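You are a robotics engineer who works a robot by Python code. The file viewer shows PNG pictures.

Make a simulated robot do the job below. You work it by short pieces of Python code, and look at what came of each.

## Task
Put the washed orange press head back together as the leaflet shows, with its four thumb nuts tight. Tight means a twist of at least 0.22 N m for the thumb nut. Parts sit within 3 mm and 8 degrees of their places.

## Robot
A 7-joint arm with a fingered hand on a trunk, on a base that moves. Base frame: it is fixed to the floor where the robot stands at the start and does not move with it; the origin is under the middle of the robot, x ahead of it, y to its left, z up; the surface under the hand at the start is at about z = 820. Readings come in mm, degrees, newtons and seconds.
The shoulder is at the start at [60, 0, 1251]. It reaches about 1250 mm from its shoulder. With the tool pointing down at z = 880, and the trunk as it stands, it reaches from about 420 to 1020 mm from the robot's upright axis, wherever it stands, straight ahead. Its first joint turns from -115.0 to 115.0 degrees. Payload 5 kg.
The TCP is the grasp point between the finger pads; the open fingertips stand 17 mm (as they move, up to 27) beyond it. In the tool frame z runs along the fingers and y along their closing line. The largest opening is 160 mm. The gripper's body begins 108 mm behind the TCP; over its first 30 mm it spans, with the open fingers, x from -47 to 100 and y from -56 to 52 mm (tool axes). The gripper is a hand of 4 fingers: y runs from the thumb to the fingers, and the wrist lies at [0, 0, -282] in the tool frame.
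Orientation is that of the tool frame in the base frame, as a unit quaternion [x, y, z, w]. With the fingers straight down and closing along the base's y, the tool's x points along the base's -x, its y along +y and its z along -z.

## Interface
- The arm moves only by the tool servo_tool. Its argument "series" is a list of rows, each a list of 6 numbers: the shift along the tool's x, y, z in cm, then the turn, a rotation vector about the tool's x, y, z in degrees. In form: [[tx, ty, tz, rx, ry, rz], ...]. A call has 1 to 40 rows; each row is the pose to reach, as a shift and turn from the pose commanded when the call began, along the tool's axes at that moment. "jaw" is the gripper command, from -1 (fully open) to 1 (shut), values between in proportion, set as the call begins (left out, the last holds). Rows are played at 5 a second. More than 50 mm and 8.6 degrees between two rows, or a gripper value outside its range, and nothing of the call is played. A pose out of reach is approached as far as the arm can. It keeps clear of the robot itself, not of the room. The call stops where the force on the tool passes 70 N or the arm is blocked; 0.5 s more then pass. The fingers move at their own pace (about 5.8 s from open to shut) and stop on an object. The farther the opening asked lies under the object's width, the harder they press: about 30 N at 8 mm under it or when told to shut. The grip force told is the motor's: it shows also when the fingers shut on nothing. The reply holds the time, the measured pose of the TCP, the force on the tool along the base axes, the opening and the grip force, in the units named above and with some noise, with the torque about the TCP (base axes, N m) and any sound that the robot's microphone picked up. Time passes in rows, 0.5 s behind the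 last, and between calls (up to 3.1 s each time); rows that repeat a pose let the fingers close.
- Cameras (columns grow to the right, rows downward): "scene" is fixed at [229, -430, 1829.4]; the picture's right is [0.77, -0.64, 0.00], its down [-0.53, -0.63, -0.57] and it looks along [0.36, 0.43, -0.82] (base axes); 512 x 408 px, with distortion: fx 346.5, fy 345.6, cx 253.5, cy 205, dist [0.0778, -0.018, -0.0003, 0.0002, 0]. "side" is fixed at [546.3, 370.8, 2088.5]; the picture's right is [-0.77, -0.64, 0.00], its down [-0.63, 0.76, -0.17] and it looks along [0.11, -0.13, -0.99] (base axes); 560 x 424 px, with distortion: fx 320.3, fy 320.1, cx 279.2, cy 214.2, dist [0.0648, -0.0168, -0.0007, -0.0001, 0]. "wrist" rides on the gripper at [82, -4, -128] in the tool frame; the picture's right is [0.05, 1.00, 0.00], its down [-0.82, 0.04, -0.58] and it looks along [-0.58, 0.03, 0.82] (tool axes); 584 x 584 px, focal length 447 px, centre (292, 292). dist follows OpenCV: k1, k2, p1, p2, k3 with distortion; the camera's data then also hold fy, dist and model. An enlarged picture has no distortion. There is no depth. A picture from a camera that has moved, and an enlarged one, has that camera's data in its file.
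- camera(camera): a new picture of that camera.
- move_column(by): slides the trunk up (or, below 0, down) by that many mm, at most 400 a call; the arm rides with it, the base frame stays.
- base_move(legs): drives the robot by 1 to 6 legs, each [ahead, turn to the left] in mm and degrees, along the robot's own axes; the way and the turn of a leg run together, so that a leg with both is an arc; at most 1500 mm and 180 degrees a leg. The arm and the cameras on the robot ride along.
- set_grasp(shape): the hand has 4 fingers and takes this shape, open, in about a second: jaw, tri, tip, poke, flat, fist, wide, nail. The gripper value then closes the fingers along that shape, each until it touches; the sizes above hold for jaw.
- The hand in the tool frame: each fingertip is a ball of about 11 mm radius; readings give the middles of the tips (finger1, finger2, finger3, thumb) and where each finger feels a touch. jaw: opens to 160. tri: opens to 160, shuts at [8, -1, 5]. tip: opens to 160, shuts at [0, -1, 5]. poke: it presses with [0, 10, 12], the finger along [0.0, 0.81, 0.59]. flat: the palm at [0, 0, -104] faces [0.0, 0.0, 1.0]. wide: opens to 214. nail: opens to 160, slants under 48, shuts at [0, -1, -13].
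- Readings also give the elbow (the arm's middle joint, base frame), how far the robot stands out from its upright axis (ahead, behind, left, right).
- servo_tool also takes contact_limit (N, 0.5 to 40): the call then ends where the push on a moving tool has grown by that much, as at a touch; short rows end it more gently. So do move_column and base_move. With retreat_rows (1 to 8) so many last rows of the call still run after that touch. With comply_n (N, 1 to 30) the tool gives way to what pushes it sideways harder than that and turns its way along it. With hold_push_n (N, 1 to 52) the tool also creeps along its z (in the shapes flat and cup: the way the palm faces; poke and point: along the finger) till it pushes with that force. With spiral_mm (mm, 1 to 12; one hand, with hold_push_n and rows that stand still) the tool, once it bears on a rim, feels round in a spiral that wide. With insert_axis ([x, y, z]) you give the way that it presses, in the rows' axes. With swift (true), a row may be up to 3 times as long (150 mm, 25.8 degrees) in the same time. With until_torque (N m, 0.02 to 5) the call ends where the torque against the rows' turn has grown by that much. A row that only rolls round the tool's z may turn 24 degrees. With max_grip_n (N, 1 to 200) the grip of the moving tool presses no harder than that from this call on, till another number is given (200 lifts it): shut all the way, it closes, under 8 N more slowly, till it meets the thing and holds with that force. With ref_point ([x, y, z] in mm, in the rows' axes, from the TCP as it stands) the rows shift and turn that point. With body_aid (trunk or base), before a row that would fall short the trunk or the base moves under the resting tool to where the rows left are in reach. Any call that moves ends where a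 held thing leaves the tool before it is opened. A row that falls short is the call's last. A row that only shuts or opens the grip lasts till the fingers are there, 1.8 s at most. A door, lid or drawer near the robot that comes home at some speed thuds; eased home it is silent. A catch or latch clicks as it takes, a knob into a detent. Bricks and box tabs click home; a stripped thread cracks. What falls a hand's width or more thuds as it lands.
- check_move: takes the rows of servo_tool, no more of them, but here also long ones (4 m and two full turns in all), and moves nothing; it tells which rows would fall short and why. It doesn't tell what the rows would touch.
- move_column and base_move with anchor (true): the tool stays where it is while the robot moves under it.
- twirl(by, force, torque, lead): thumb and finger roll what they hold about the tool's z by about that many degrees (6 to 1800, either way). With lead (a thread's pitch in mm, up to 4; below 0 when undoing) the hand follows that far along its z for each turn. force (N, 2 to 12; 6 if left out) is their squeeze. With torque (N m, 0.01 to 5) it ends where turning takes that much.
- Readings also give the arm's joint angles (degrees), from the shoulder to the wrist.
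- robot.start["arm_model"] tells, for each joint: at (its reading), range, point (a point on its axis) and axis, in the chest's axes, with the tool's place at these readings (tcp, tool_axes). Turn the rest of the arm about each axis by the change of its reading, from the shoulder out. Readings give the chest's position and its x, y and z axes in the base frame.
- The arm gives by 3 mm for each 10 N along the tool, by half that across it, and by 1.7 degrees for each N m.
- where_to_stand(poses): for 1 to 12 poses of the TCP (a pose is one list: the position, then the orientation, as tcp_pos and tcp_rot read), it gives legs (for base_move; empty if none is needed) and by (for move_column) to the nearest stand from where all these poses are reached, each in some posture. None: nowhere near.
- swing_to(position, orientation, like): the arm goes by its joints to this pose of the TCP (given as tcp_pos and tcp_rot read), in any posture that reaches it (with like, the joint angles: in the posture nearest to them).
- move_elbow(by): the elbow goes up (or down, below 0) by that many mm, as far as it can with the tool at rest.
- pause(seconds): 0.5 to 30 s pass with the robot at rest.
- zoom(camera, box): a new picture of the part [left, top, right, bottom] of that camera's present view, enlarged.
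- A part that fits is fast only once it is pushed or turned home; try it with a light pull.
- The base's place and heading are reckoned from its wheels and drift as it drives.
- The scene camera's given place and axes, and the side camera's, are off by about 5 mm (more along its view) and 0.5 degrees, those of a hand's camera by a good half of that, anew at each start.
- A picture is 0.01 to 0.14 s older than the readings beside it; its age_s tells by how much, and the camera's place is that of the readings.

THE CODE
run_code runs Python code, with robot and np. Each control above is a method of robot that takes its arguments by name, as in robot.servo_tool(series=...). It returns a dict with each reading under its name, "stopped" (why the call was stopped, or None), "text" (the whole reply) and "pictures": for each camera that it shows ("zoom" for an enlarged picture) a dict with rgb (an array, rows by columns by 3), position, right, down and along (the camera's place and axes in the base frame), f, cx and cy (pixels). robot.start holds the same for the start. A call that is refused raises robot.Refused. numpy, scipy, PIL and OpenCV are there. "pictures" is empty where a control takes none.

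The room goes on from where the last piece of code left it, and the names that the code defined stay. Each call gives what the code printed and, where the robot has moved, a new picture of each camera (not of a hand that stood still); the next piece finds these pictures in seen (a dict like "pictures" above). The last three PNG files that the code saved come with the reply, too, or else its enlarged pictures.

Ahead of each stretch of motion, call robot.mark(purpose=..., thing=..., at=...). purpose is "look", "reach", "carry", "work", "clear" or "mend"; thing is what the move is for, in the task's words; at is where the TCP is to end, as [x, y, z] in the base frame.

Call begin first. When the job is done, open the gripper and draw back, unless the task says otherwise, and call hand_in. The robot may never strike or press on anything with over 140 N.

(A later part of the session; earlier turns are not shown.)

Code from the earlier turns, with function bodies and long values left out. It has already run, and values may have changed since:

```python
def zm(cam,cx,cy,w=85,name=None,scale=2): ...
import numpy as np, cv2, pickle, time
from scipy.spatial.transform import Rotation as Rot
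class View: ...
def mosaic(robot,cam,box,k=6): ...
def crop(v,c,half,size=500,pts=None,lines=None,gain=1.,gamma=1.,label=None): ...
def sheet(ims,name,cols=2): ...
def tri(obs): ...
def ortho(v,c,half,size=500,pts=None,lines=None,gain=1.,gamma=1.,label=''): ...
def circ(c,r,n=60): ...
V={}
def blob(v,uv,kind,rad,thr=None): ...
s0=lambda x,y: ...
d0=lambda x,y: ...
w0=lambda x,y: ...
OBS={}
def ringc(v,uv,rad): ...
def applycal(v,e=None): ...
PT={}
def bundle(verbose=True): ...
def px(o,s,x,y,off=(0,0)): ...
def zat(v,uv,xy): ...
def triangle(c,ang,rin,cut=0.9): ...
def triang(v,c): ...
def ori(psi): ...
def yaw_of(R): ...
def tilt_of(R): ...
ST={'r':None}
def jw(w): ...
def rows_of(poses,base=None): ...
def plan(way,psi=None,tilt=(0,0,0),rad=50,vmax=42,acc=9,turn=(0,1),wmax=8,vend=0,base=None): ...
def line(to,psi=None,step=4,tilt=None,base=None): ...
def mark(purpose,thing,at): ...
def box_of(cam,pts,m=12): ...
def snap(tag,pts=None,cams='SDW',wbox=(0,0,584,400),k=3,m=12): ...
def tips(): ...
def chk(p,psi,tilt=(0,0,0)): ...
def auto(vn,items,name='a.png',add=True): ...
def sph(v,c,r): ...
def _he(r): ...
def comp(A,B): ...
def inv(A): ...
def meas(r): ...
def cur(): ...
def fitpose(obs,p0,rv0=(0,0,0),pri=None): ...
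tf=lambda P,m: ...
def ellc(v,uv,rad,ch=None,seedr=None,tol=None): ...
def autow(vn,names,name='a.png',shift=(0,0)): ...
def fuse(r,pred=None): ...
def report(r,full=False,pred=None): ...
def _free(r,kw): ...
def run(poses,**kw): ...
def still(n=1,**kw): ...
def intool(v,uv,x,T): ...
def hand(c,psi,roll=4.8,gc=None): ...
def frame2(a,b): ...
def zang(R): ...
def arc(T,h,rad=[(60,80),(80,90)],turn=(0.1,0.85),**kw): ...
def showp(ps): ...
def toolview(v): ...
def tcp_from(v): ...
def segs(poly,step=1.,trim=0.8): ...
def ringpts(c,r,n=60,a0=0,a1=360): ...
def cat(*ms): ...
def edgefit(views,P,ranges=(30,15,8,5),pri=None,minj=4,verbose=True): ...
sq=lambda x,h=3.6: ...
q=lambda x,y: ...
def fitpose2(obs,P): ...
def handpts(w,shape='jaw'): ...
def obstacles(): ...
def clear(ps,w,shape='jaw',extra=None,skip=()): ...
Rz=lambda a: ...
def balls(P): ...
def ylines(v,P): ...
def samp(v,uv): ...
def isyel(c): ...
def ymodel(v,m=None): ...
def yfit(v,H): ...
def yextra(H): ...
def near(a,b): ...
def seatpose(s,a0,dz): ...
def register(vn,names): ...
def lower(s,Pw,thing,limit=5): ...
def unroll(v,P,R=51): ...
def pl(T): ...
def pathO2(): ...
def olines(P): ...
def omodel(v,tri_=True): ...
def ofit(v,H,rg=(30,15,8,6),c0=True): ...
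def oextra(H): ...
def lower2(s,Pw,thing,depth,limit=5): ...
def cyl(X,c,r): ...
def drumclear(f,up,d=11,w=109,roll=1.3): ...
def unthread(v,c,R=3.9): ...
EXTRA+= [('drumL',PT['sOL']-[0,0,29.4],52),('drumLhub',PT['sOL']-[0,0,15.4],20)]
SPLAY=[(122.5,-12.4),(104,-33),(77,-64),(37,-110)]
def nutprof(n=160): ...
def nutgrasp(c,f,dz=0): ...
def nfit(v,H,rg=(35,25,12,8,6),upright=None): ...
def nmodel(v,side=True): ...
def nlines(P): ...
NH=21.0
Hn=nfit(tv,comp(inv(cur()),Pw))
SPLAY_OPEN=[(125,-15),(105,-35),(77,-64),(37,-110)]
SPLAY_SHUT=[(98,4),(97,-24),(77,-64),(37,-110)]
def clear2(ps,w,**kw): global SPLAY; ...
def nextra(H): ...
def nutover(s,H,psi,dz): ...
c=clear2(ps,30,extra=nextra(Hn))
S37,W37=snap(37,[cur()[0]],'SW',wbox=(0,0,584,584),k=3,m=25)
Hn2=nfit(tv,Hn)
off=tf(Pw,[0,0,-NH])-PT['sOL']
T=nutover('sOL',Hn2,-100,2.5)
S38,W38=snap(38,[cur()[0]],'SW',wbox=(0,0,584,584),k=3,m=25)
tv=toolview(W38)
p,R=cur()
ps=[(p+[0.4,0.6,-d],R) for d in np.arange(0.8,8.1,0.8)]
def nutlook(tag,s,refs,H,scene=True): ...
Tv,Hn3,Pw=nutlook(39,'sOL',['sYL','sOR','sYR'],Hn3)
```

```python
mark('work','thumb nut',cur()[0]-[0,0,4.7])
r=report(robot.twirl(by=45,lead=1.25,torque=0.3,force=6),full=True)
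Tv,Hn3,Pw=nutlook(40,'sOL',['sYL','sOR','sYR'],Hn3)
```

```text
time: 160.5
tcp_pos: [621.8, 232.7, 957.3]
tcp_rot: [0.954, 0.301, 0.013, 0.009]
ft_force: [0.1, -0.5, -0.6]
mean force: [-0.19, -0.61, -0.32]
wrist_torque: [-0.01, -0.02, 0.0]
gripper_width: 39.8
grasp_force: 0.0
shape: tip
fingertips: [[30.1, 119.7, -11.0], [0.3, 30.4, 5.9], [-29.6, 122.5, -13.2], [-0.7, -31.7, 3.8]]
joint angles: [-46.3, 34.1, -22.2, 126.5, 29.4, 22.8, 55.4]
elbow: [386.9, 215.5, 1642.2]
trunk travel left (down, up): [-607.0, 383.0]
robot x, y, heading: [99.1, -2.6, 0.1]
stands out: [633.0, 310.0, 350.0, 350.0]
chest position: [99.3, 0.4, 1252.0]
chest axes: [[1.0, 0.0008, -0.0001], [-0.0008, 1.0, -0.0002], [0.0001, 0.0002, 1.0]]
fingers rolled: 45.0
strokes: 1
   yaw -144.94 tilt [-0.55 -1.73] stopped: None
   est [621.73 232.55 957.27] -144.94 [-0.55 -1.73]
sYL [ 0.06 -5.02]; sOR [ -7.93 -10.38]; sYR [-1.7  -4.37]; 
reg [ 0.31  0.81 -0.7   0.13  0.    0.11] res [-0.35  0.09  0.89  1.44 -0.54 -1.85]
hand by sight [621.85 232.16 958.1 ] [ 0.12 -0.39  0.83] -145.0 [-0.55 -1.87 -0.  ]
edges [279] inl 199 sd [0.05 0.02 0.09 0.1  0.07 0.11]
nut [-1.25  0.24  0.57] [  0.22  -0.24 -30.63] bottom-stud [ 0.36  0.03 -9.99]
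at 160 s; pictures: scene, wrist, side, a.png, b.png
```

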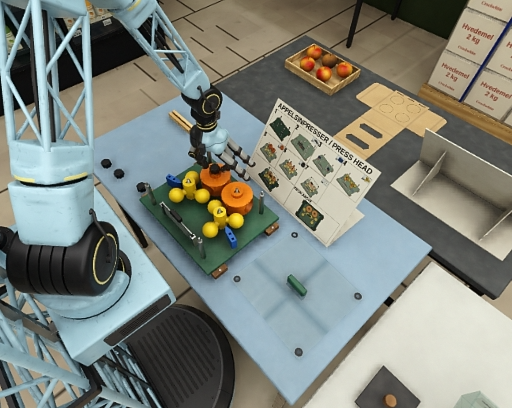

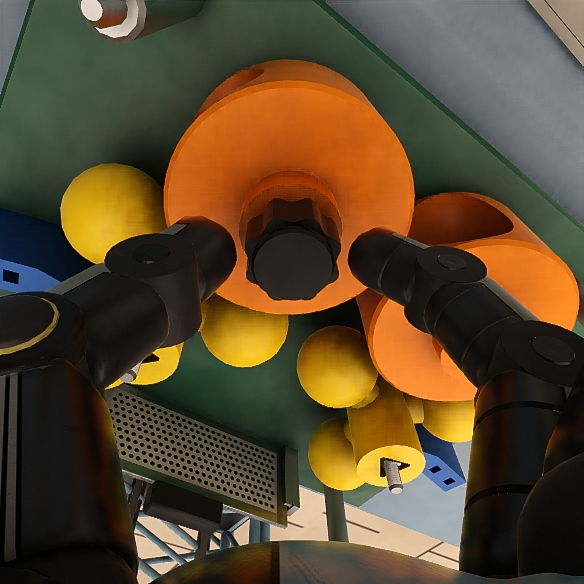

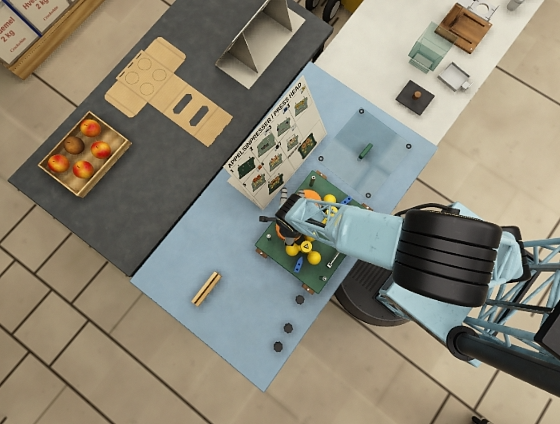

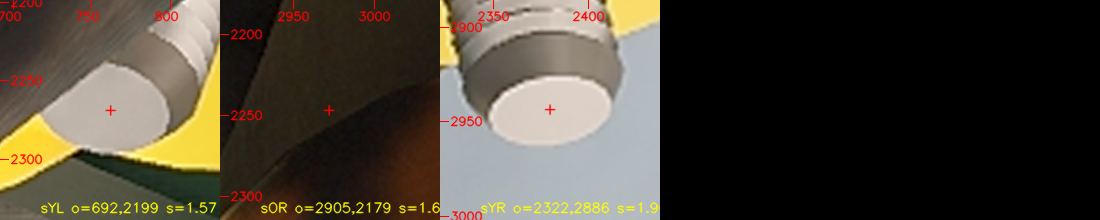

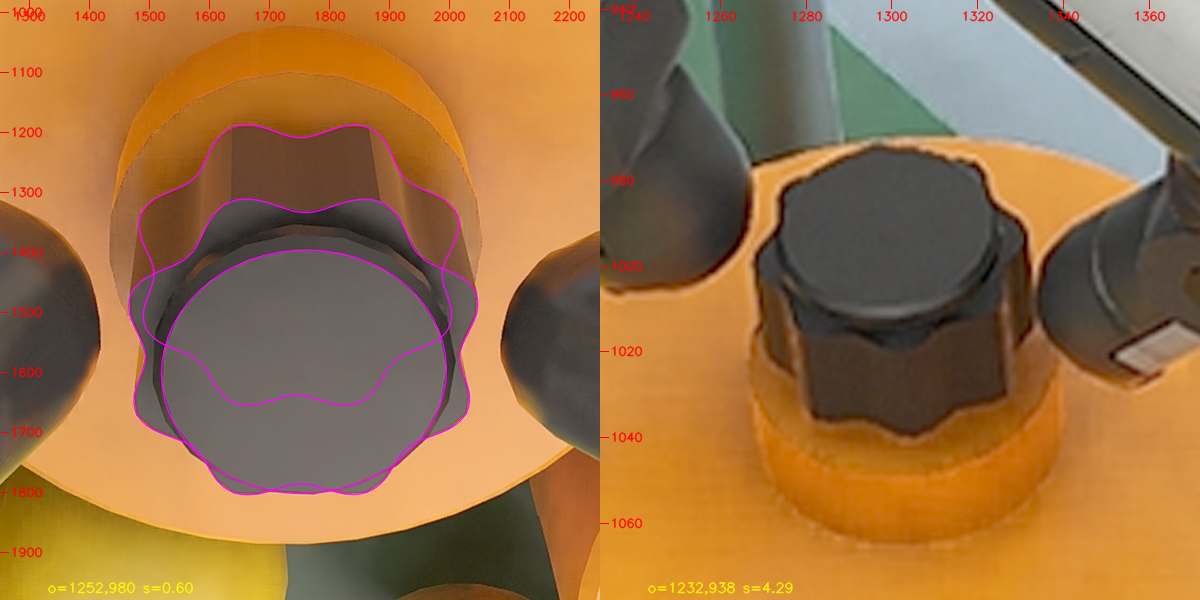

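```python
for k in [k for k in OBS if k[1] in('W37','W38','W39','W40','W33','W16')]: OBS.pop(k)
autow('W40',['pFL','sYR'],'a.png'); register('W40',['pFL','sYR']); Tv=tcp_from(V['W40']); print(Tv[0],yaw_of(Tv[1]),tilt_of(Tv[1]))
Pw=comp(Tv,Hn3); print(Pw[1].as_euler('xyz',degrees=True),tf(Pw,[0,0,-NH])-PT['sOL'])
ST['est']=Tv; ST['var']=0.03
for w in (160,130,100,70,44): clear([cur()],w,skip=('sOL','drumLhub'))
c=np.array([PT['sOL'][0],PT['sOL'][1],931.1+17.5])
_c=ST['est']
for s in ['sOL','sOR','sYL','sYR']:
    c[:2]=PT[s][:2]; ST['est']=(c.copy(),ori(0)); _E=EXTRA; EXTRA=[e for e in EXTRA if np.linalg.norm(e[1][:2]-c[:2])>1 or e[2]>30]+[('nut'+t,PT[t]+[0,0,6],18) for t in ['sOL','sOR','sYL','sYR'] if t!=s]
    clear([(c.copy(),ori(a)) for a in range(0,360,6)],46,skip=(s,)); EXTRA=_E
ST['est']=_c
print(robot.check_move(series=[[0,0,0,0,0,a] for a in list(np.linspace(0,-227,11)[1:])+list(np.linspace(-227,88,15)[1:])])['text'])
```

```text
pFL [ -7.83 -15.07]; sYR [0.56 1.87]; 
reg [ 0.21  0.35  0.22 -0.03  0.    0.01] res [ 0.04  0.02 -0.04  0.05]
[621.42 231.94 957.29] -144.9211194476641 [-0.6  -1.71  0.  ]
[  0.1   -0.13 -30.55] [ -0.13  -0.21 -10.79]
clearance [(10.4, 'sOR'), (12.7, 'drumRhub'), (23.9, 'drumR'), (40.4, 'drumL')]
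clearance [(15.1, 'sOR'), (15.3, 'drumRhub'), (23.6, 'drumR'), (30.4, 'drumL')]
clearance [(21.9, 'drumRhub'), (22.6, 'sOR'), (23.2, 'drumR'), (24.0, 'drumL')]
clearance [(22.8, 'drumL'), (23.4, 'drumR'), (31.3, 'sOR'), (31.5, 'drumRhub')]
clearance [(22.5, 'drumL'), (26.8, 'drumR'), (39.5, 'sOR'), (40.1, 'drumRhub')]
clearance [(5.5, 'pFL'), (8.8, 'nutsYL'), (13.5, 'drumL'), (17.8, 'drumR')]
clearance [(5.5, 'pFR'), (8.8, 'nutsYR'), (13.5, 'drumR'), (17.8, 'drumL')]
clearance [(8.8, 'nutsOL'), (13.5, 'drumL'), (18.7, 'sOL'), (19.6, 'drumLhub')]
clearance [(8.8, 'nutsOR'), (13.5, 'drumR'), (18.7, 'sOR'), (19.6, 'drumRhub')]
every row is in reach
fingertips at the last pose, as now bent (base frame): [[543.0, 136.0, 967.0], [598.0, 214.0, 951.0], [506.0, 183.0, 967.0], [648.0, 252.0, 954.0]]
at 160 s; pictures: scene, wrist, side, a.png
```

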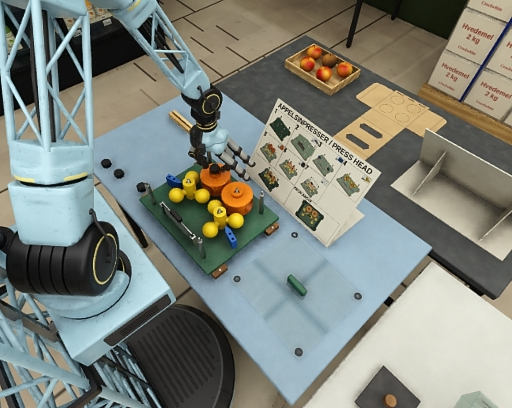

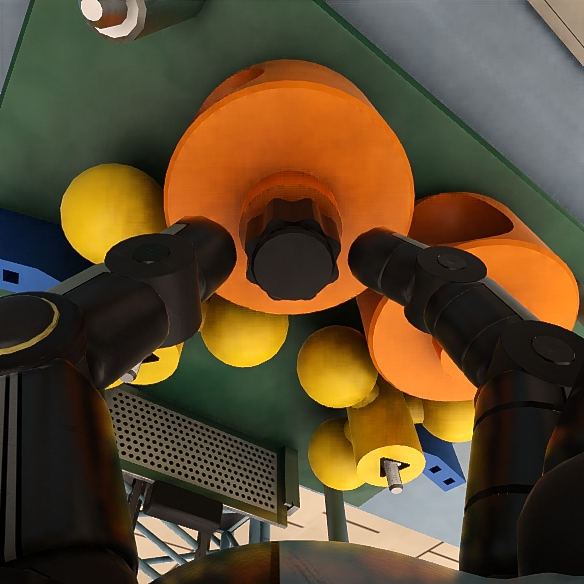

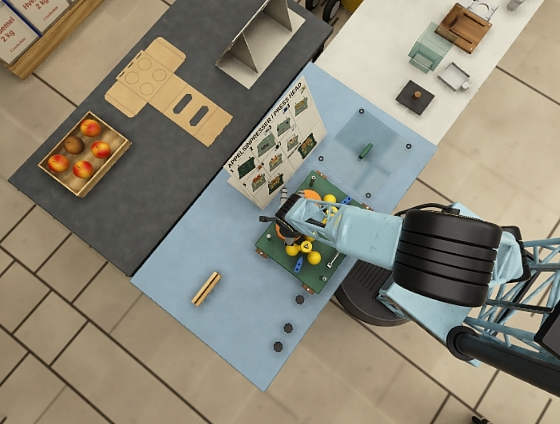

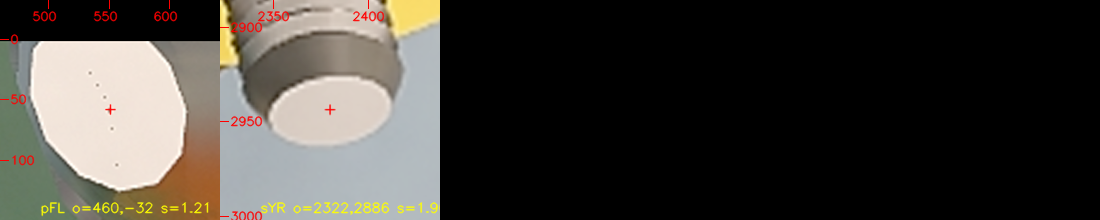

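```python
def ramp(total,wmax=20,acc=6):
    L=abs(total); x=np.linspace(0,L,600); m=(x[1:]+x[:-1])/2
    v=np.minimum(wmax,np.minimum(np.sqrt(2*acc*m+1),np.sqrt(2*acc*(L-m)+1))); T=np.r_[0,np.cumsum(np.diff(x)/v)]; n=int(np.ceil(T[-1]))
    return np.sign(total)*np.interp(np.arange(1,n+1)/n*T[-1],T,x)
r=report(robot.set_grasp(shape='jaw'),pred=cur())
zb=PT['sOL'][2]-10.4
c=np.array([PT['sOL'][0],PT['sOL'][1],zb+17.5])
p,R=cur(); y0=yaw_of(R); t0=tilt_of(R)
ps=[(p+(c-p)*k,Rot.from_rotvec(t0*(1-k),degrees=True)*ori(y0+(-130-y0)*k*k)) for k in np.arange(1,13)/12]
a=-130
for d in [3.5,4.5,5.5,6.5,7.5,8.5,8.5,8.5]: a+=d; ps.append((c,ori(a)))
rest=np.cumsum([12,16,20,20,20,20,19,15,10,5,2.]); ps2=[(c,ori(a+x/rest[-1]*(81.9-a))) for x in rest]
try:
    r=run(ps+ps2,jaw=jw(43))
except robot.Refused as e:
    print('refused',e)
```

```text
off plan [ 0.29  0.58 -0.02]
time: 161.4 | tcp_pos: [621.8, 232.7, 957.3] | ft_force: [0.5, 0.2, -0.5] | wrist_torque: [0.02, -0.01, 0.0] | gripper_width: 159.8 | grasp_force: 0.0 | shape: jaw | fingertips: [[29.5, 91.5, 5.6], [0.8, 89.0, 7.1], [-30.2, 91.4, 5.8], [0.3, -87.8, 6.6]] | joint angles: [-46.2, 34.1, -22.2, 126.5, 29.4, 22.8, 55.4] | chest position: [99.2, 0.3, 1252.0]
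   yaw -144.91 tilt [-0.59 -1.71] stopped: None
   est [621.48 232.06 957.29] -144.91 [-0.59 -1.71]
   off plan [-0.23  0.17  0.42]
time: 168.0 | tcp_pos: [621.3, 231.1, 954.5] | ft_force: [0.8, 0.5, -0.8] | wrist_torque: [0.0, 0.0, -0.02] | gripper_width: 43.8 | grasp_force: 0.0 | shape: jaw | fingertips: [[29.3, 31.6, 6.1], [0.4, 32.4, 5.9], [-30.6, 31.7, 5.5], [0.5, -34.0, 4.1]] | joint angles: [1.7, 37.8, 33.5, 125.8, -44.5, 28.6, -105.5] | joints allow a turn about the tool's z of: [360.0, -90.0] | chest position: [99.2, 0.2, 1251.9]
   yaw 81.98 tilt [ 0.03 -0.03] stopped: None
   est [620.68 231.28 953.71] 81.98 [ 0.03 -0.03]
at 168 s; pictures: scene, wrist, side, 828_zoom.png, 830_zoom.png
```

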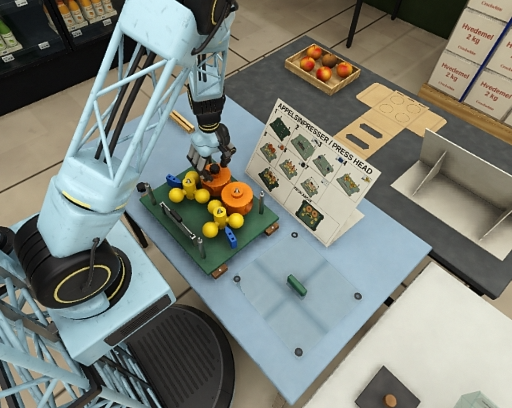

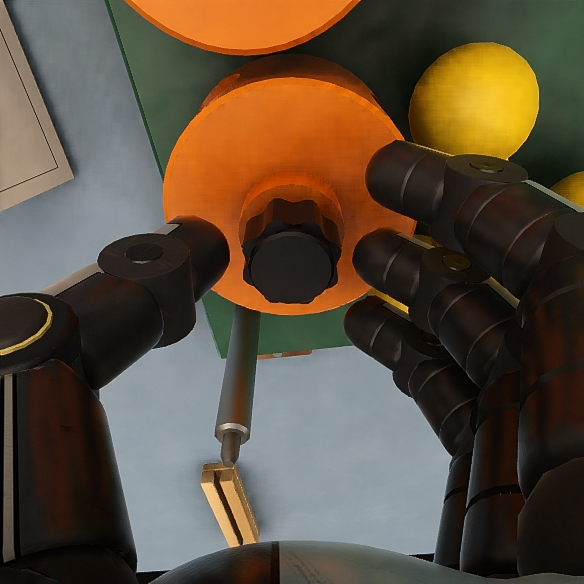

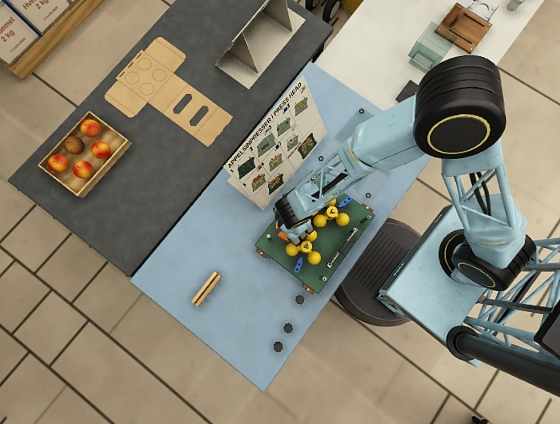

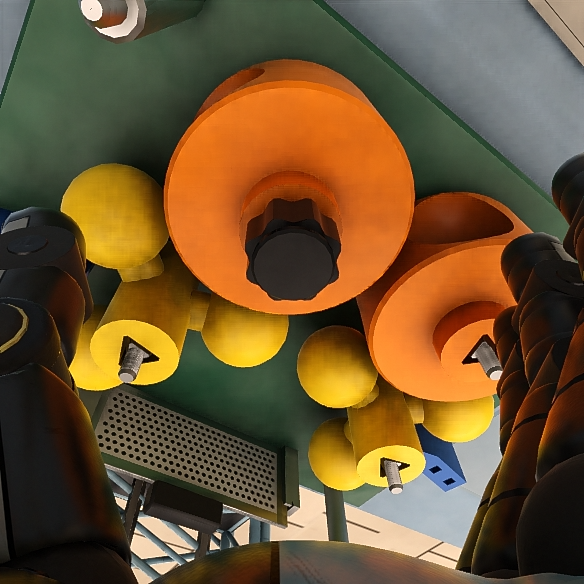

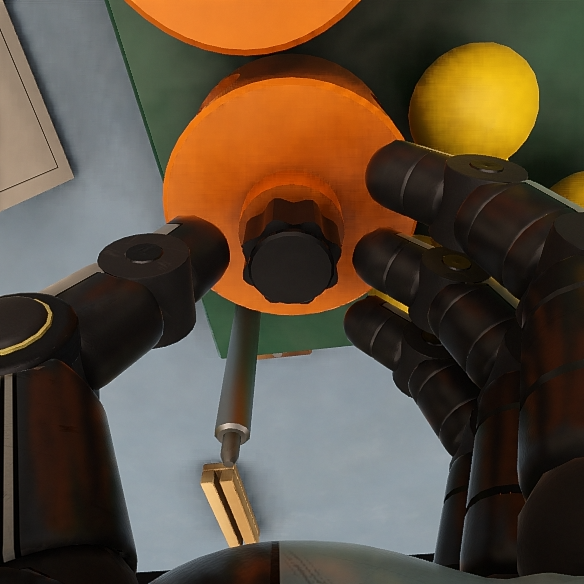

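```python
TAG=[100]
def roll(total,dz=0,wmax=20,acc=6,pre=0,**kw):
    a=ramp(total,wmax,acc); rows=[[0.]*6]*pre+[[0,0,float(dz*x/total/10),0,0,float(x)] for x in a]
    pred=comp(cur(),(np.array([0,0,dz]),Rz(total)))
    r=robot.servo_tool(series=rows,**kw); return report(r,pred=pred if r['stopped'] is None else None)
def nutsee(s,name='b.png'):
    TAG[0]+=1; t=TAG[0]
    Wv,Sv=snap(t,[PT[s]],'WS',wbox=(110,0,484,380),k=3,m=10); tv=toolview(Wv); del V['W%d'%t],V['S%d'%t]
    up=cur()[1].inv().apply([0,0,1]); H0=comp(inv(cur()),seatpose(s,0,-87.4))
    pri=lambda Q:np.cross(Q[1].apply([0,0,1]),up)/np.radians(0.1)
    if s[1]=='O':
        def m(P):
            c=tf(inv(P),tv.pos); a=np.degrees(np.arctan2(c[1],c[0]))
            return cat(ringpts([0,0,0],19.95,40,a-60,a+60),ringpts([0,0,-14],19.95,40,a-60,a+60),ringpts([0,0,-14],50,120),ringpts([0,0,-16],52,40,a-50,a+50))
    else:
        def m(P):
            c=tf(inv(P),tv.pos); a=np.degrees(np.arctan2(c[1],c[0])); M,Tn=ymodel(tv)(P); k=M[:,2]<-5
            return cat(ringpts([0,0,0],19.95,60,a-60,a+60),(M[k],Tn[k]))
    Hd=edgefit([(tv,m)],H0,(30,15,8,6),minj=1,pri=pri,verbose=False)
    # nut: coarse search over height and lobe phase, then edges
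    g=cv2.GaussianBlur(np.log(tv.rgb[1000:2100,1300:2300].astype(np.float32).mean(2)+8),(0,0),3); G=np.minimum(np.hypot(cv2.Sobel(g,-1,1,0),cv2.Sobel(g,-1,0,1)),0.25); G=cv2.GaussianBlur(G,(0,0),3)
    best=(-1,None)
    for gap in np.arange(-0.5,7,0.5):
        for ph in range(0,45,3):
            P=comp(Hd,(np.array([0,0,NH+gap]),Rz(ph))); uv=tv.proj(tf(P,nmodel(tv)(P)[0]))-[1300,1000]; sc=G[np.clip(uv[:,1].astype(int),0,1099),np.clip(uv[:,0].astype(int),0,999)].mean()
            if sc>best[0]: best=(sc,P)
    Hn=edgefit([(tv,nmodel(tv))],best[1],(20,12,8,6),minj=0.5,pri=pri,verbose=False)
    rel=comp(inv(Hd),Hn); Pw=comp(cur(),Hn); e=Hn[1].apply([1,0,0]); ph=(np.degrees(np.arctan2(e[1],e[0])))%45-22.5
    print('   NUT in tool',Hn[0],'hollow at %.1f'%ph,'| over hub',rel[0]-[0,0,NH],'| world phase %.1f'%(zang(Pw[1])%45),'tilt',Pw[1].as_euler('xyz',degrees=True)[:2],'| hub-stud by readings',comp(cur(),Hd)[0]-PT[s])
    sheet([crop(tv,(1752,1400),500,500,lines=nlines(Hn)+[tf(Hd,circ([0,0,0],20))],gamma=.5),crop(Sv,PT[s]-[0,0,8],60,500,gamma=.6,lines=[circ(PT[s]+[0,0,5.6],13.6)])],name,2)
    return Hn,ph,rel[0][2]-NH
Hn,ph,gap=nutsee('sOL','a.png')
r=still(2,jaw=jw(24),max_grip_n=10)
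assert r['grasp_force']>3
r=roll(360,1.25,wmax=18,until_torque=0.15)
Hn,ph,gap=nutsee('sOL')
```

```text
NUT in tool [-0.06 -0.46 -3.41] hollow at 0.1 | over hub [-0.33  0.5   4.33] | world phase 14.4 tilt [-0.17 -0.08] | hub-stud by readings [  0.31  -0.35 -14.71]
   off plan [ 0.76  0.64 -0.86]
time: 169.7 | tcp_pos: [622.1, 231.6, 953.5] | ft_force: [2.7, -0.3, 0.0] | mean force: [1.61, -0.27, -0.03] | wrist_torque: [0.04, 0.03, 0.04] | gripper_width: 28.4 | grasp_force: 10.0 | shape: jaw | fingertips: [[30.3, 21.0, 4.6], [-0.3, 26.1, 5.9], [-29.9, 20.4, 4.7], [0.3, -25.8, 3.5]] | touch: [-, [0.2, 17.2, 6.1], -, [-0.6, -14.6, 4.2]] | joint angles: [1.7, 37.8, 33.4, 125.7, -44.4, 28.6, -105.5] | joints allow a turn about the tool's z of: [360.0, -90.0] | chest position: [99.6, 0.2, 1251.8]
   yaw 82.02 tilt [ 0.04 -0.03] stopped: None
   est [620.91 231.48 953.45] 82.02 [ 0.04 -0.03]
   off plan [1.4  1.08 0.03]
time: 174.7 | tcp_pos: [622.2, 232.0, 952.2] | ft_force: [3.4, -0.3, 0.7] | wrist_torque: [0.03, 0.02, 0.02] | gripper_width: 26.5 | grasp_force: 9.9 | shape: jaw | fingertips: [[29.7, 19.3, 5.1], [-0.3, 26.1, 5.9], [-30.2, 18.9, 4.3], [-0.1, -25.2, 4.5]] | touch: [-, [0.2, 16.7, 6.4], -, [0.3, -15.3, 4.0]] | joint angles: [-67.6, 45.7, -50.1, 125.8, 62.3, 38.6, 160.0] | joints allow a turn about the tool's z of: [20.0, -360.0] | chest position: [99.5, 0.3, 1252.4]
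   yaw 81.99 tilt [ 0.13 -0.11] stopped: None
   est [621.35 231.82 952.21] 81.99 [ 0.13 -0.11]
   NUT in tool [ 0.2   1.01 -3.49] hollow at -1.2 | over hub [-0.22  0.53  3.13] | world phase 15.7 tilt [-0.22 -0.08] | hub-stud by readings [ -0.55   0.1  -14.94]
at 175 s; pictures: scene, wrist, side, a.png, b.png
```

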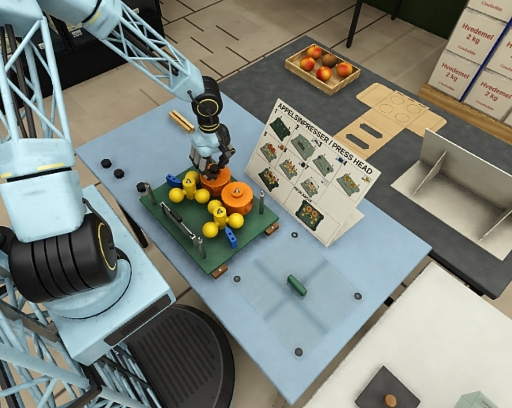

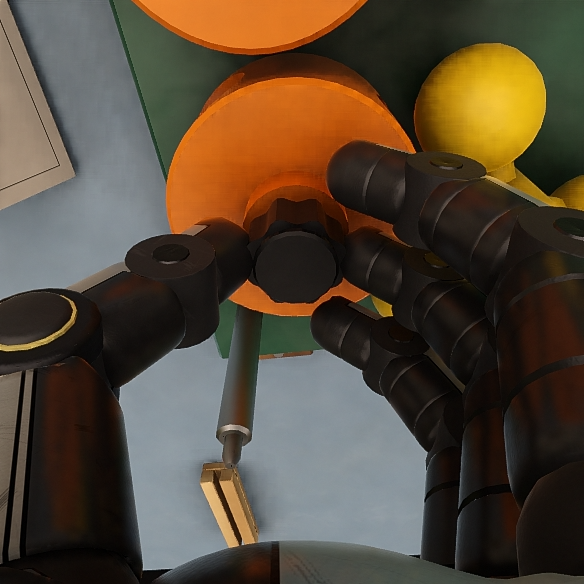

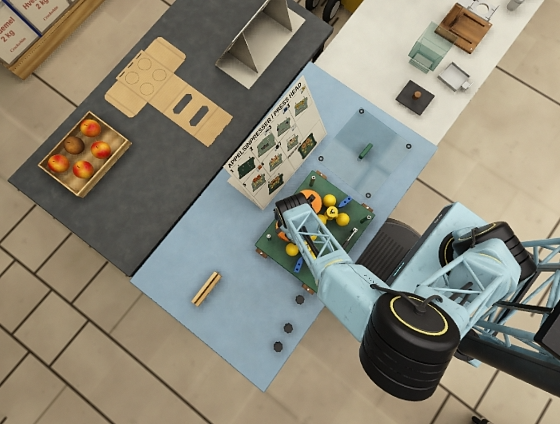

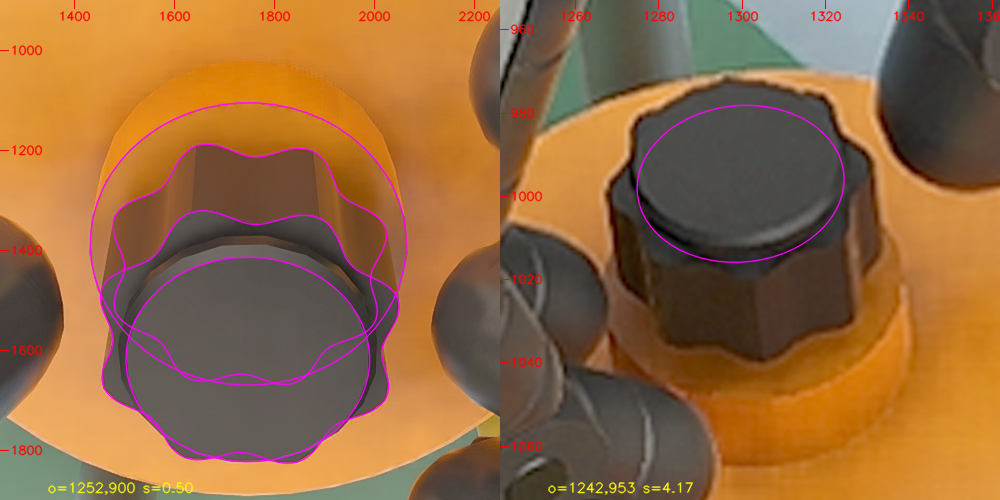

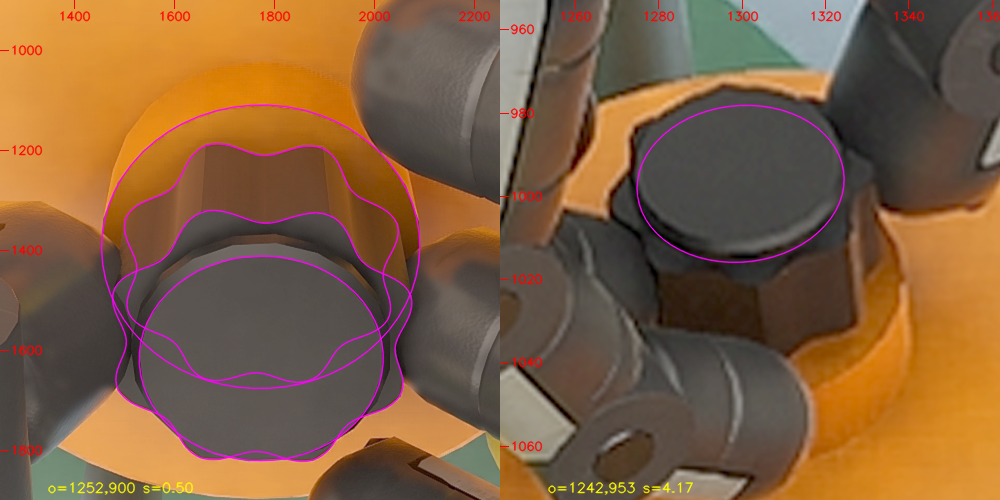

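```python
for i in range(2):
    r=roll(-360,0,wmax=22,acc=7,pre=1,jaw=jw(43))
    assert r['stopped'] is None
    r=roll(360,1.25,wmax=18,pre=1,jaw=jw(24),max_grip_n=10,until_torque=0.15)
    g0=gap; Hn,ph,gap=nutsee('sOL','ab'[i]+'.png')
    if r['stopped'] or g0-gap<0.9: break
```

```text
off plan [ 0.31 -0.6  -0.98]
time: 180.2 | tcp_pos: [621.4, 230.9, 951.1] | ft_force: [-0.3, -0.4, 0.2] | wrist_torque: [0.0, 0.01, 0.02] | gripper_width: 43.7 | grasp_force: 0.1 | shape: jaw | fingertips: [[29.8, 30.6, 6.2], [0.1, 33.0, 7.3], [-29.8, 32.6, 5.7], [0.0, -33.2, 3.8]] | joint angles: [1.3, 37.8, 33.0, 125.8, -44.6, 28.3, -105.2] | joints allow a turn about the tool's z of: [360.0, -90.0] | chest position: [99.3, 0.2, 1252.1]
   yaw 81.98 tilt [ 0.1  -0.12] stopped: None
   est [621.45 231.63 951.89] 81.98 [ 0.1  -0.12]
   off plan [ 0.57 -0.01  0.44]
time: 186.2 | tcp_pos: [621.8, 231.4, 951.1] | ft_force: [0.8, -1.4, 0.2] | wrist_torque: [0.04, 0.01, 0.04] | gripper_width: 25.4 | grasp_force: 5.5 | shape: jaw | fingertips: [[30.7, 18.7, 5.2], [0.1, 25.1, 7.6], [-30.1, 20.9, 5.7], [-0.4, -26.1, 4.7]] | touch: [-, [0.2, 17.1, 7.8], -, [0.0, -16.0, 4.4]] | joint angles: [-67.6, 45.8, -50.1, 125.9, 62.4, 38.6, 159.9] | joints allow a turn about the tool's z of: [20.0, -360.0] | chest position: [99.2, 0.4, 1252.1]
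   yaw 81.92 tilt [ 0.16 -0.12] stopped: None
   est [621.64 231.62 950.79] 81.92 [ 0.16 -0.12]
   NUT in tool [ 0.29 -0.03 -3.09] hollow at -2.6 | over hub [-0.29  0.45  1.89] | world phase 17.0 tilt [-0.2  -0.05] | hub-stud by readings [  0.77  -0.29 -15.52]
   off plan [-0.58  0.48 -0.01]
time: 191.9 | tcp_pos: [621.2, 232.0, 950.1] | ft_force: [0.6, -0.4, -0.2] | wrist_torque: [-0.03, 0.03, 0.0] | gripper_width: 43.3 | grasp_force: 0.0 | shape: jaw | fingertips: [[30.6, 31.9, 6.1], [-0.2, 32.8, 6.2], [-30.1, 32.0, 5.7], [0.3, -34.3, 4.1]] | joint angles: [1.0, 37.8, 32.6, 125.7, -43.6, 28.2, -106.2] | joints allow a turn about the tool's z of: [360.0, -90.0] | chest position: [101.1, 0.5, 1252.3]
   yaw 81.95 tilt [ 0.19 -0.01] stopped: None
   est [621.45 231.78 950.78] 81.95 [ 0.19 -0.01]
   off plan [ 0.28  0.11 -0.58]
time: 198.0 | tcp_pos: [621.4, 231.8, 948.8] | ft_force: [3.1, -1.6, 0.7] | wrist_torque: [0.01, -0.03, 0.02] | gripper_width: 25.9 | grasp_force: 6.3 | shape: jaw | fingertips: [[29.7, 20.1, 5.1], [0.0, 25.4, 6.5], [-30.3, 21.3, 4.9], [0.5, -26.2, 4.0]] | touch: [-, [-1.5, 17.0, 6.3], -, [0.8, -15.0, 4.0]] | joint angles: [-67.7, 46.2, -50.2, 125.7, 62.5, 38.9, 160.5] | joints allow a turn about the tool's z of: [20.0, -360.0] | chest position: [100.5, 0.7, 1252.0]
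   yaw 81.77 tilt [ 0.19 -0.02] stopped: None
   est [621.54 231.82 949.34] 81.77 [ 0.19 -0.02]
   NUT in tool [ 0.32  0.82 -3.57] hollow at -3.8 | over hub [-0.23  0.48  0.6 ] | world phase 18.1 tilt [-0.1  -0.01] | hub-stud by readings [ -0.17   0.04 -15.19]
at 198 s; pictures: scene, wrist, side, a.png, b.png
```

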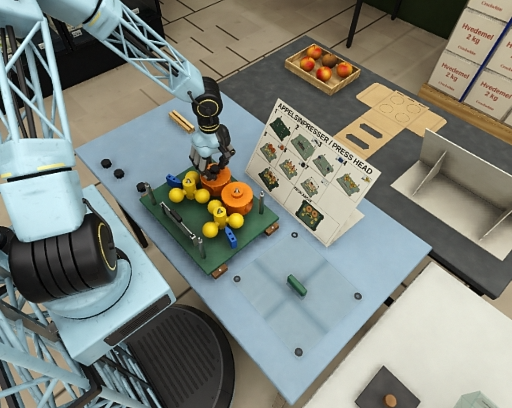

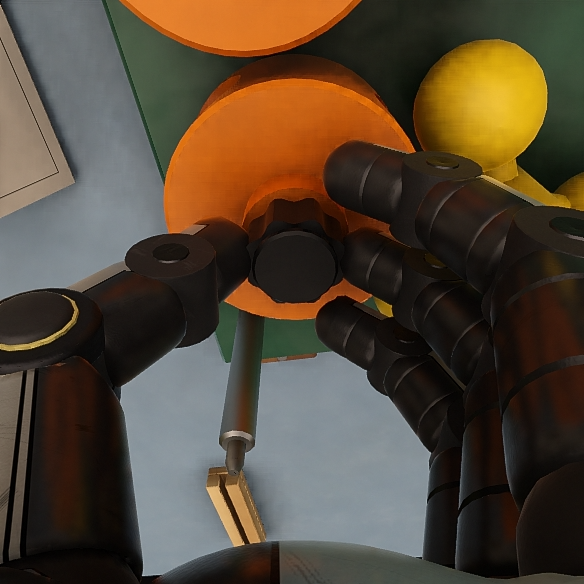

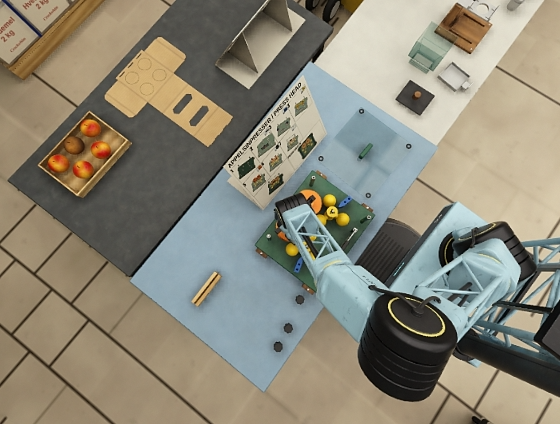

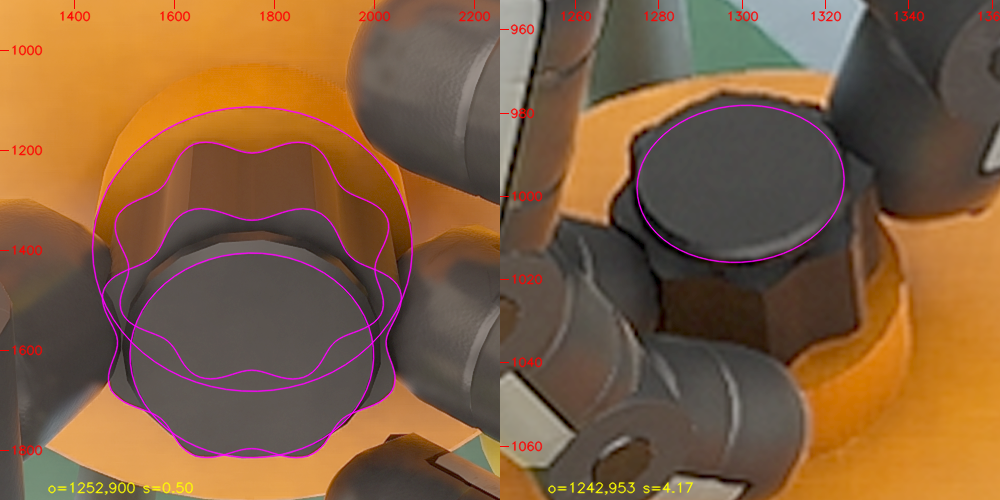

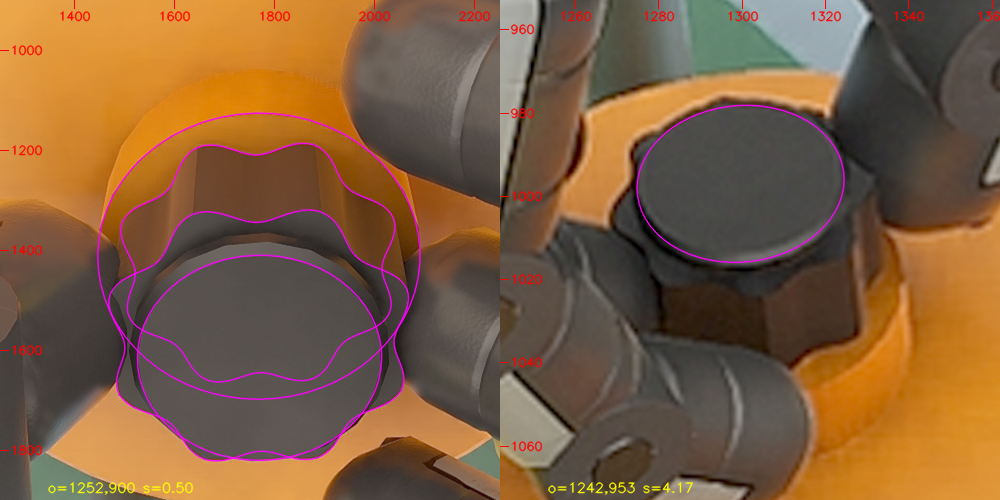

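```python
r=roll(-360+ph,0,wmax=22,acc=7,pre=1,jaw=jw(43))
r=still(2,jaw=jw(12),max_grip_n=25)
r=roll(330,0.9,wmax=10,acc=5,until_torque=0.14)
Hn,ph,gap=nutsee('sOL')
```

```text
off plan [0.04 0.02 0.48]
time: 203.7 | tcp_pos: [622.2, 232.5, 950.1] | ft_force: [0.5, -0.1, -0.2] | wrist_torque: [-0.02, 0.02, 0.01] | gripper_width: 43.4 | grasp_force: 0.1 | shape: jaw | fingertips: [[29.7, 32.2, 5.5], [-0.6, 32.4, 6.5], [-29.6, 32.0, 5.6], [0.8, -34.1, 3.1]] | joint angles: [1.3, 38.0, 33.0, 125.8, -45.0, 28.2, -108.9] | joints allow a turn about the tool's z of: [360.0, -80.0] | chest position: [100.5, 0.4, 1251.6]
   yaw 85.71 tilt [ 0.13 -0.04] stopped: None
   est [621.55 231.83 949.5 ] 85.71 [ 0.13 -0.04]
   off plan [0.88 0.35 0.13]
time: 205.2 | tcp_pos: [622.1, 232.0, 949.6] | ft_force: [7.3, -0.3, 0.3] | mean force: [2.13, -0.16, 0.28] | wrist_torque: [0.01, 0.09, -0.02] | gripper_width: 20.0 | grasp_force: 24.8 | shape: jaw | fingertips: [[30.6, 8.9, 2.0], [0.0, 25.6, 7.2], [-30.6, 5.5, 1.4], [-0.9, -24.7, 4.2]] | touch: [-, [-0.5, 17.7, 7.2], -, [0.1, -14.1, 4.6]] | joint angles: [1.5, 38.2, 33.1, 125.5, -44.7, 28.4, -109.0] | joints allow a turn about the tool's z of: [360.0, -80.0] | chest position: [100.8, 0.4, 1251.6]
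   yaw 85.71 tilt [ 0.17 -0.05] stopped: None
   est [621.84 231.94 949.54] 85.71 [ 0.17 -0.05]
   off plan [ 1.63  1.13 -0.3 ]
time: 212.6 | tcp_pos: [623.9, 233.2, 948.5] | ft_force: [6.8, 3.5, 0.0] | wrist_torque: [-0.07, 0.12, 0.06] | gripper_width: 19.4 | grasp_force: 24.9 | shape: jaw | fingertips: [[30.6, 8.9, 2.0], [0.0, 25.6, 7.2], [-30.6, 5.5, 1.4], [-0.5, -23.4, 4.5]] | touch: [-, [0.8, 19.1, 8.5], -, [-0.6, -14.3, 3.5]] | joint angles: [-62.9, 42.7, -43.7, 125.4, 56.2, 34.5, 131.0] | joints allow a turn about the tool's z of: [50.0, -360.0] | chest position: [100.1, 1.1, 1251.7]
   yaw 115.76 tilt [ 0.13 -0.01] stopped: None
   est [622.38 232.32 948.54] 115.76 [ 0.13 -0.01]
   NUT in tool [ 0.51  2.38 -3.09] hollow at -0.4 | over hub [-0.56 -0.01 -0.83] | world phase 3.7 tilt [ 0.09 -0.11] | hub-stud by readings [  0.05  -0.65 -15.04]
at 213 s; pictures: scene, wrist, side, b.png
```

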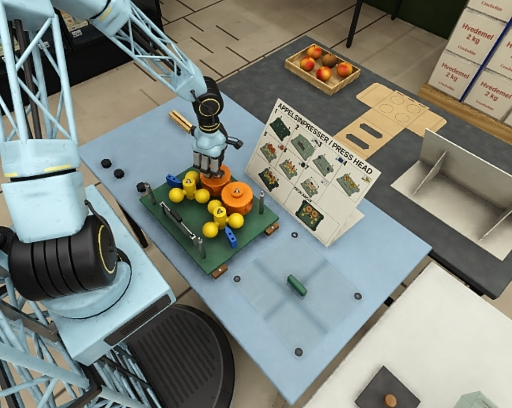

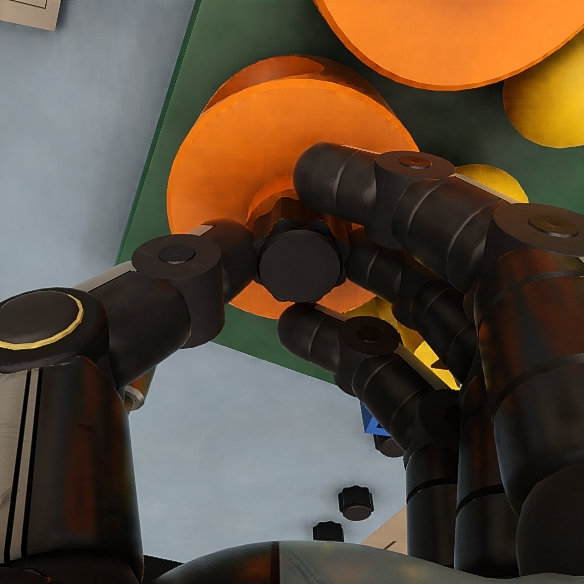

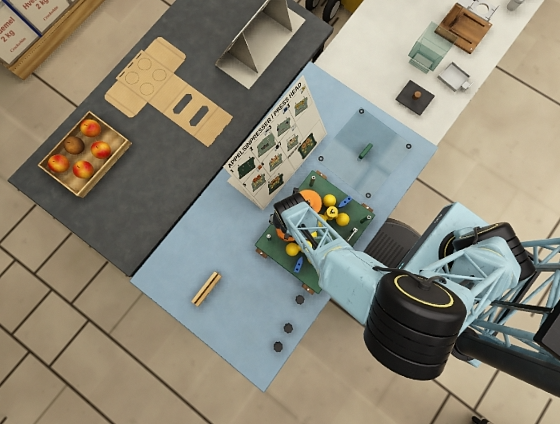

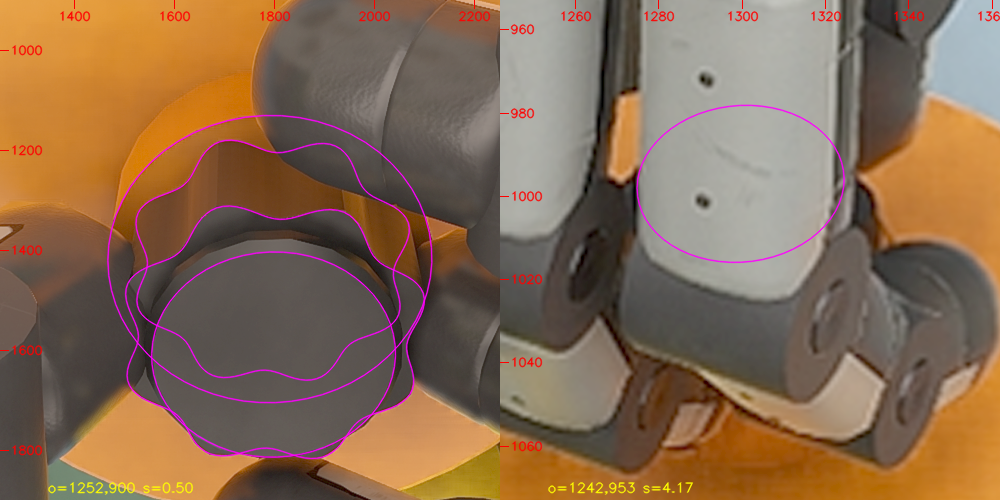

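```python
r=roll(42,0.1,wmax=3,acc=3,until_torque=0.24)
Hn,ph,gap=nutsee('sOL')
```

```text
time: 216.6 | tcp_pos: [624.7, 232.2, 948.4] | ft_force: [2.6, -2.5, -0.4] | wrist_torque: [-0.05, 0.09, 0.2] | gripper_width: 19.4 | grasp_force: 25.4 | shape: jaw | fingertips: [[30.6, 8.9, 2.0], [0.0, 25.6, 7.2], [-30.6, 5.5, 1.4], [-0.5, -23.4, 4.5]] | touch: [-, [-0.3, 18.8, 7.2], -, [0.8, -12.9, 3.9]] | joint angles: [-67.4, 46.3, -50.1, 125.3, 62.1, 39.0, 158.3] | joints allow a turn about the tool's z of: [20.0, -360.0] | chest position: [98.5, 1.1, 1251.8] | stopped in row 13: the torque grew by the amount asked; the commanded pose is now the measured one
   yaw 83.87 tilt [0.12 0.03] stopped: stopped in row 13: the torque grew by the amount asked; the commanded pose is now the measured one
   est [624.13 232.42 948.21] 83.87 [0.12 0.03]
   NUT in tool [ 0.51  2.64 -3.06] hollow at -2.3 | over hub [-0.43  0.43 -0.89] | world phase 18.7 tilt [-0.06 -0.08] | hub-stud by readings [  0.71   0.48 -15.35]
at 217 s; pictures: scene, wrist, side, b.png
```

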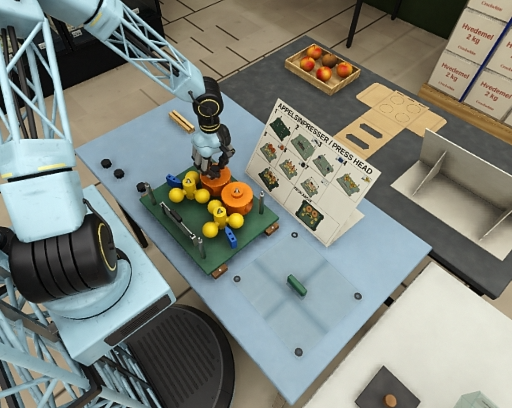

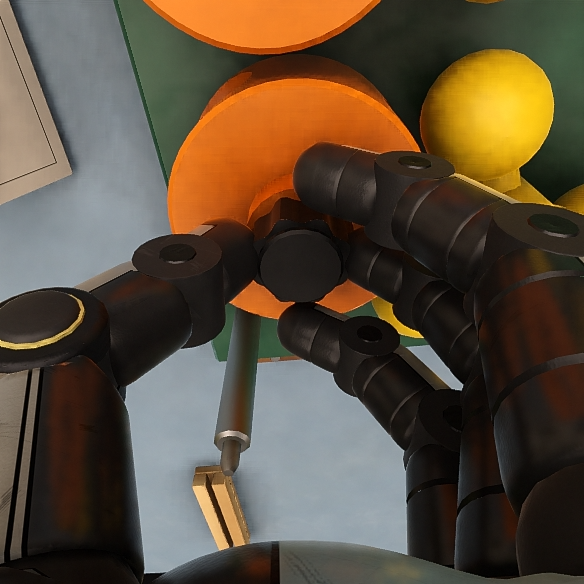

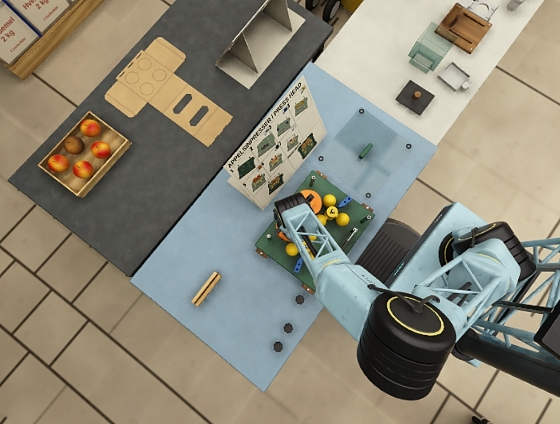

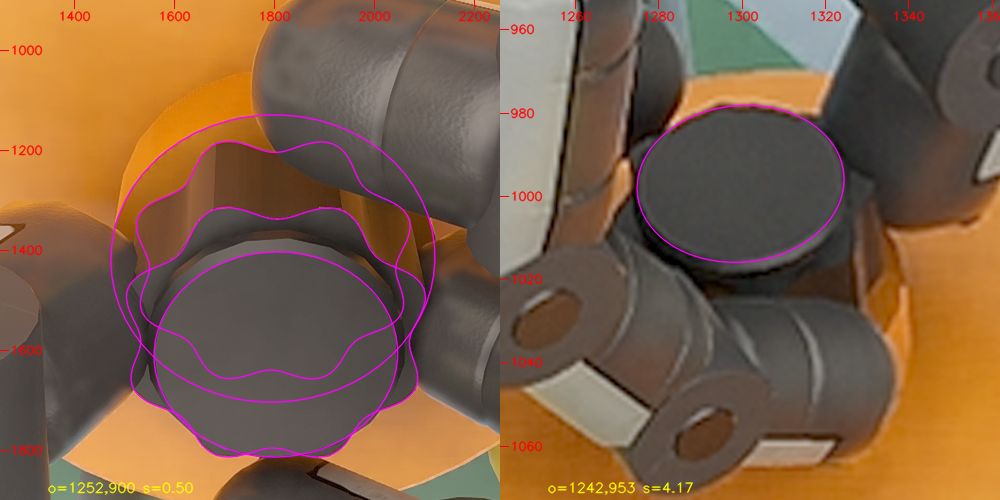

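```python
r=roll(9,0,wmax=2,acc=3,until_torque=0.24)
Hn,ph,gap=nutsee('sOL')
```

```text
off plan [-0.04 -1.29  0.01]
time: 218.7 | tcp_pos: [624.7, 231.7, 948.4] | ft_force: [3.6, 0.1, -0.6] | wrist_torque: [0.01, 0.08, 0.44] | gripper_width: 19.4 | grasp_force: 24.6 | shape: jaw | fingertips: [[30.6, 8.9, 2.0], [0.0, 25.6, 7.2], [-30.6, 5.5, 1.4], [-0.5, -23.4, 4.5]] | touch: [-, [-1.2, 19.3, 7.3], -, [1.4, -14.0, 4.0]] | joint angles: [-68.3, 47.1, -51.4, 125.4, 63.3, 40.1, 166.0] | joints allow a turn about the tool's z of: [10.0, -360.0] | chest position: [98.8, 1.0, 1251.8]
   yaw 75.05 tilt [0.21 0.05] stopped: None
   est [624.1  231.72 948.21] 75.05 [0.21 0.05]
   NUT in tool [ 0.52  2.52 -3.03] hollow at -4.9 | over hub [-0.33  0.46 -0.87] | world phase 12.5 tilt [-0.03 -0.05] | hub-stud by readings [  0.72   0.22 -15.38]
at 219 s; pictures: scene, wrist, side, b.png
```

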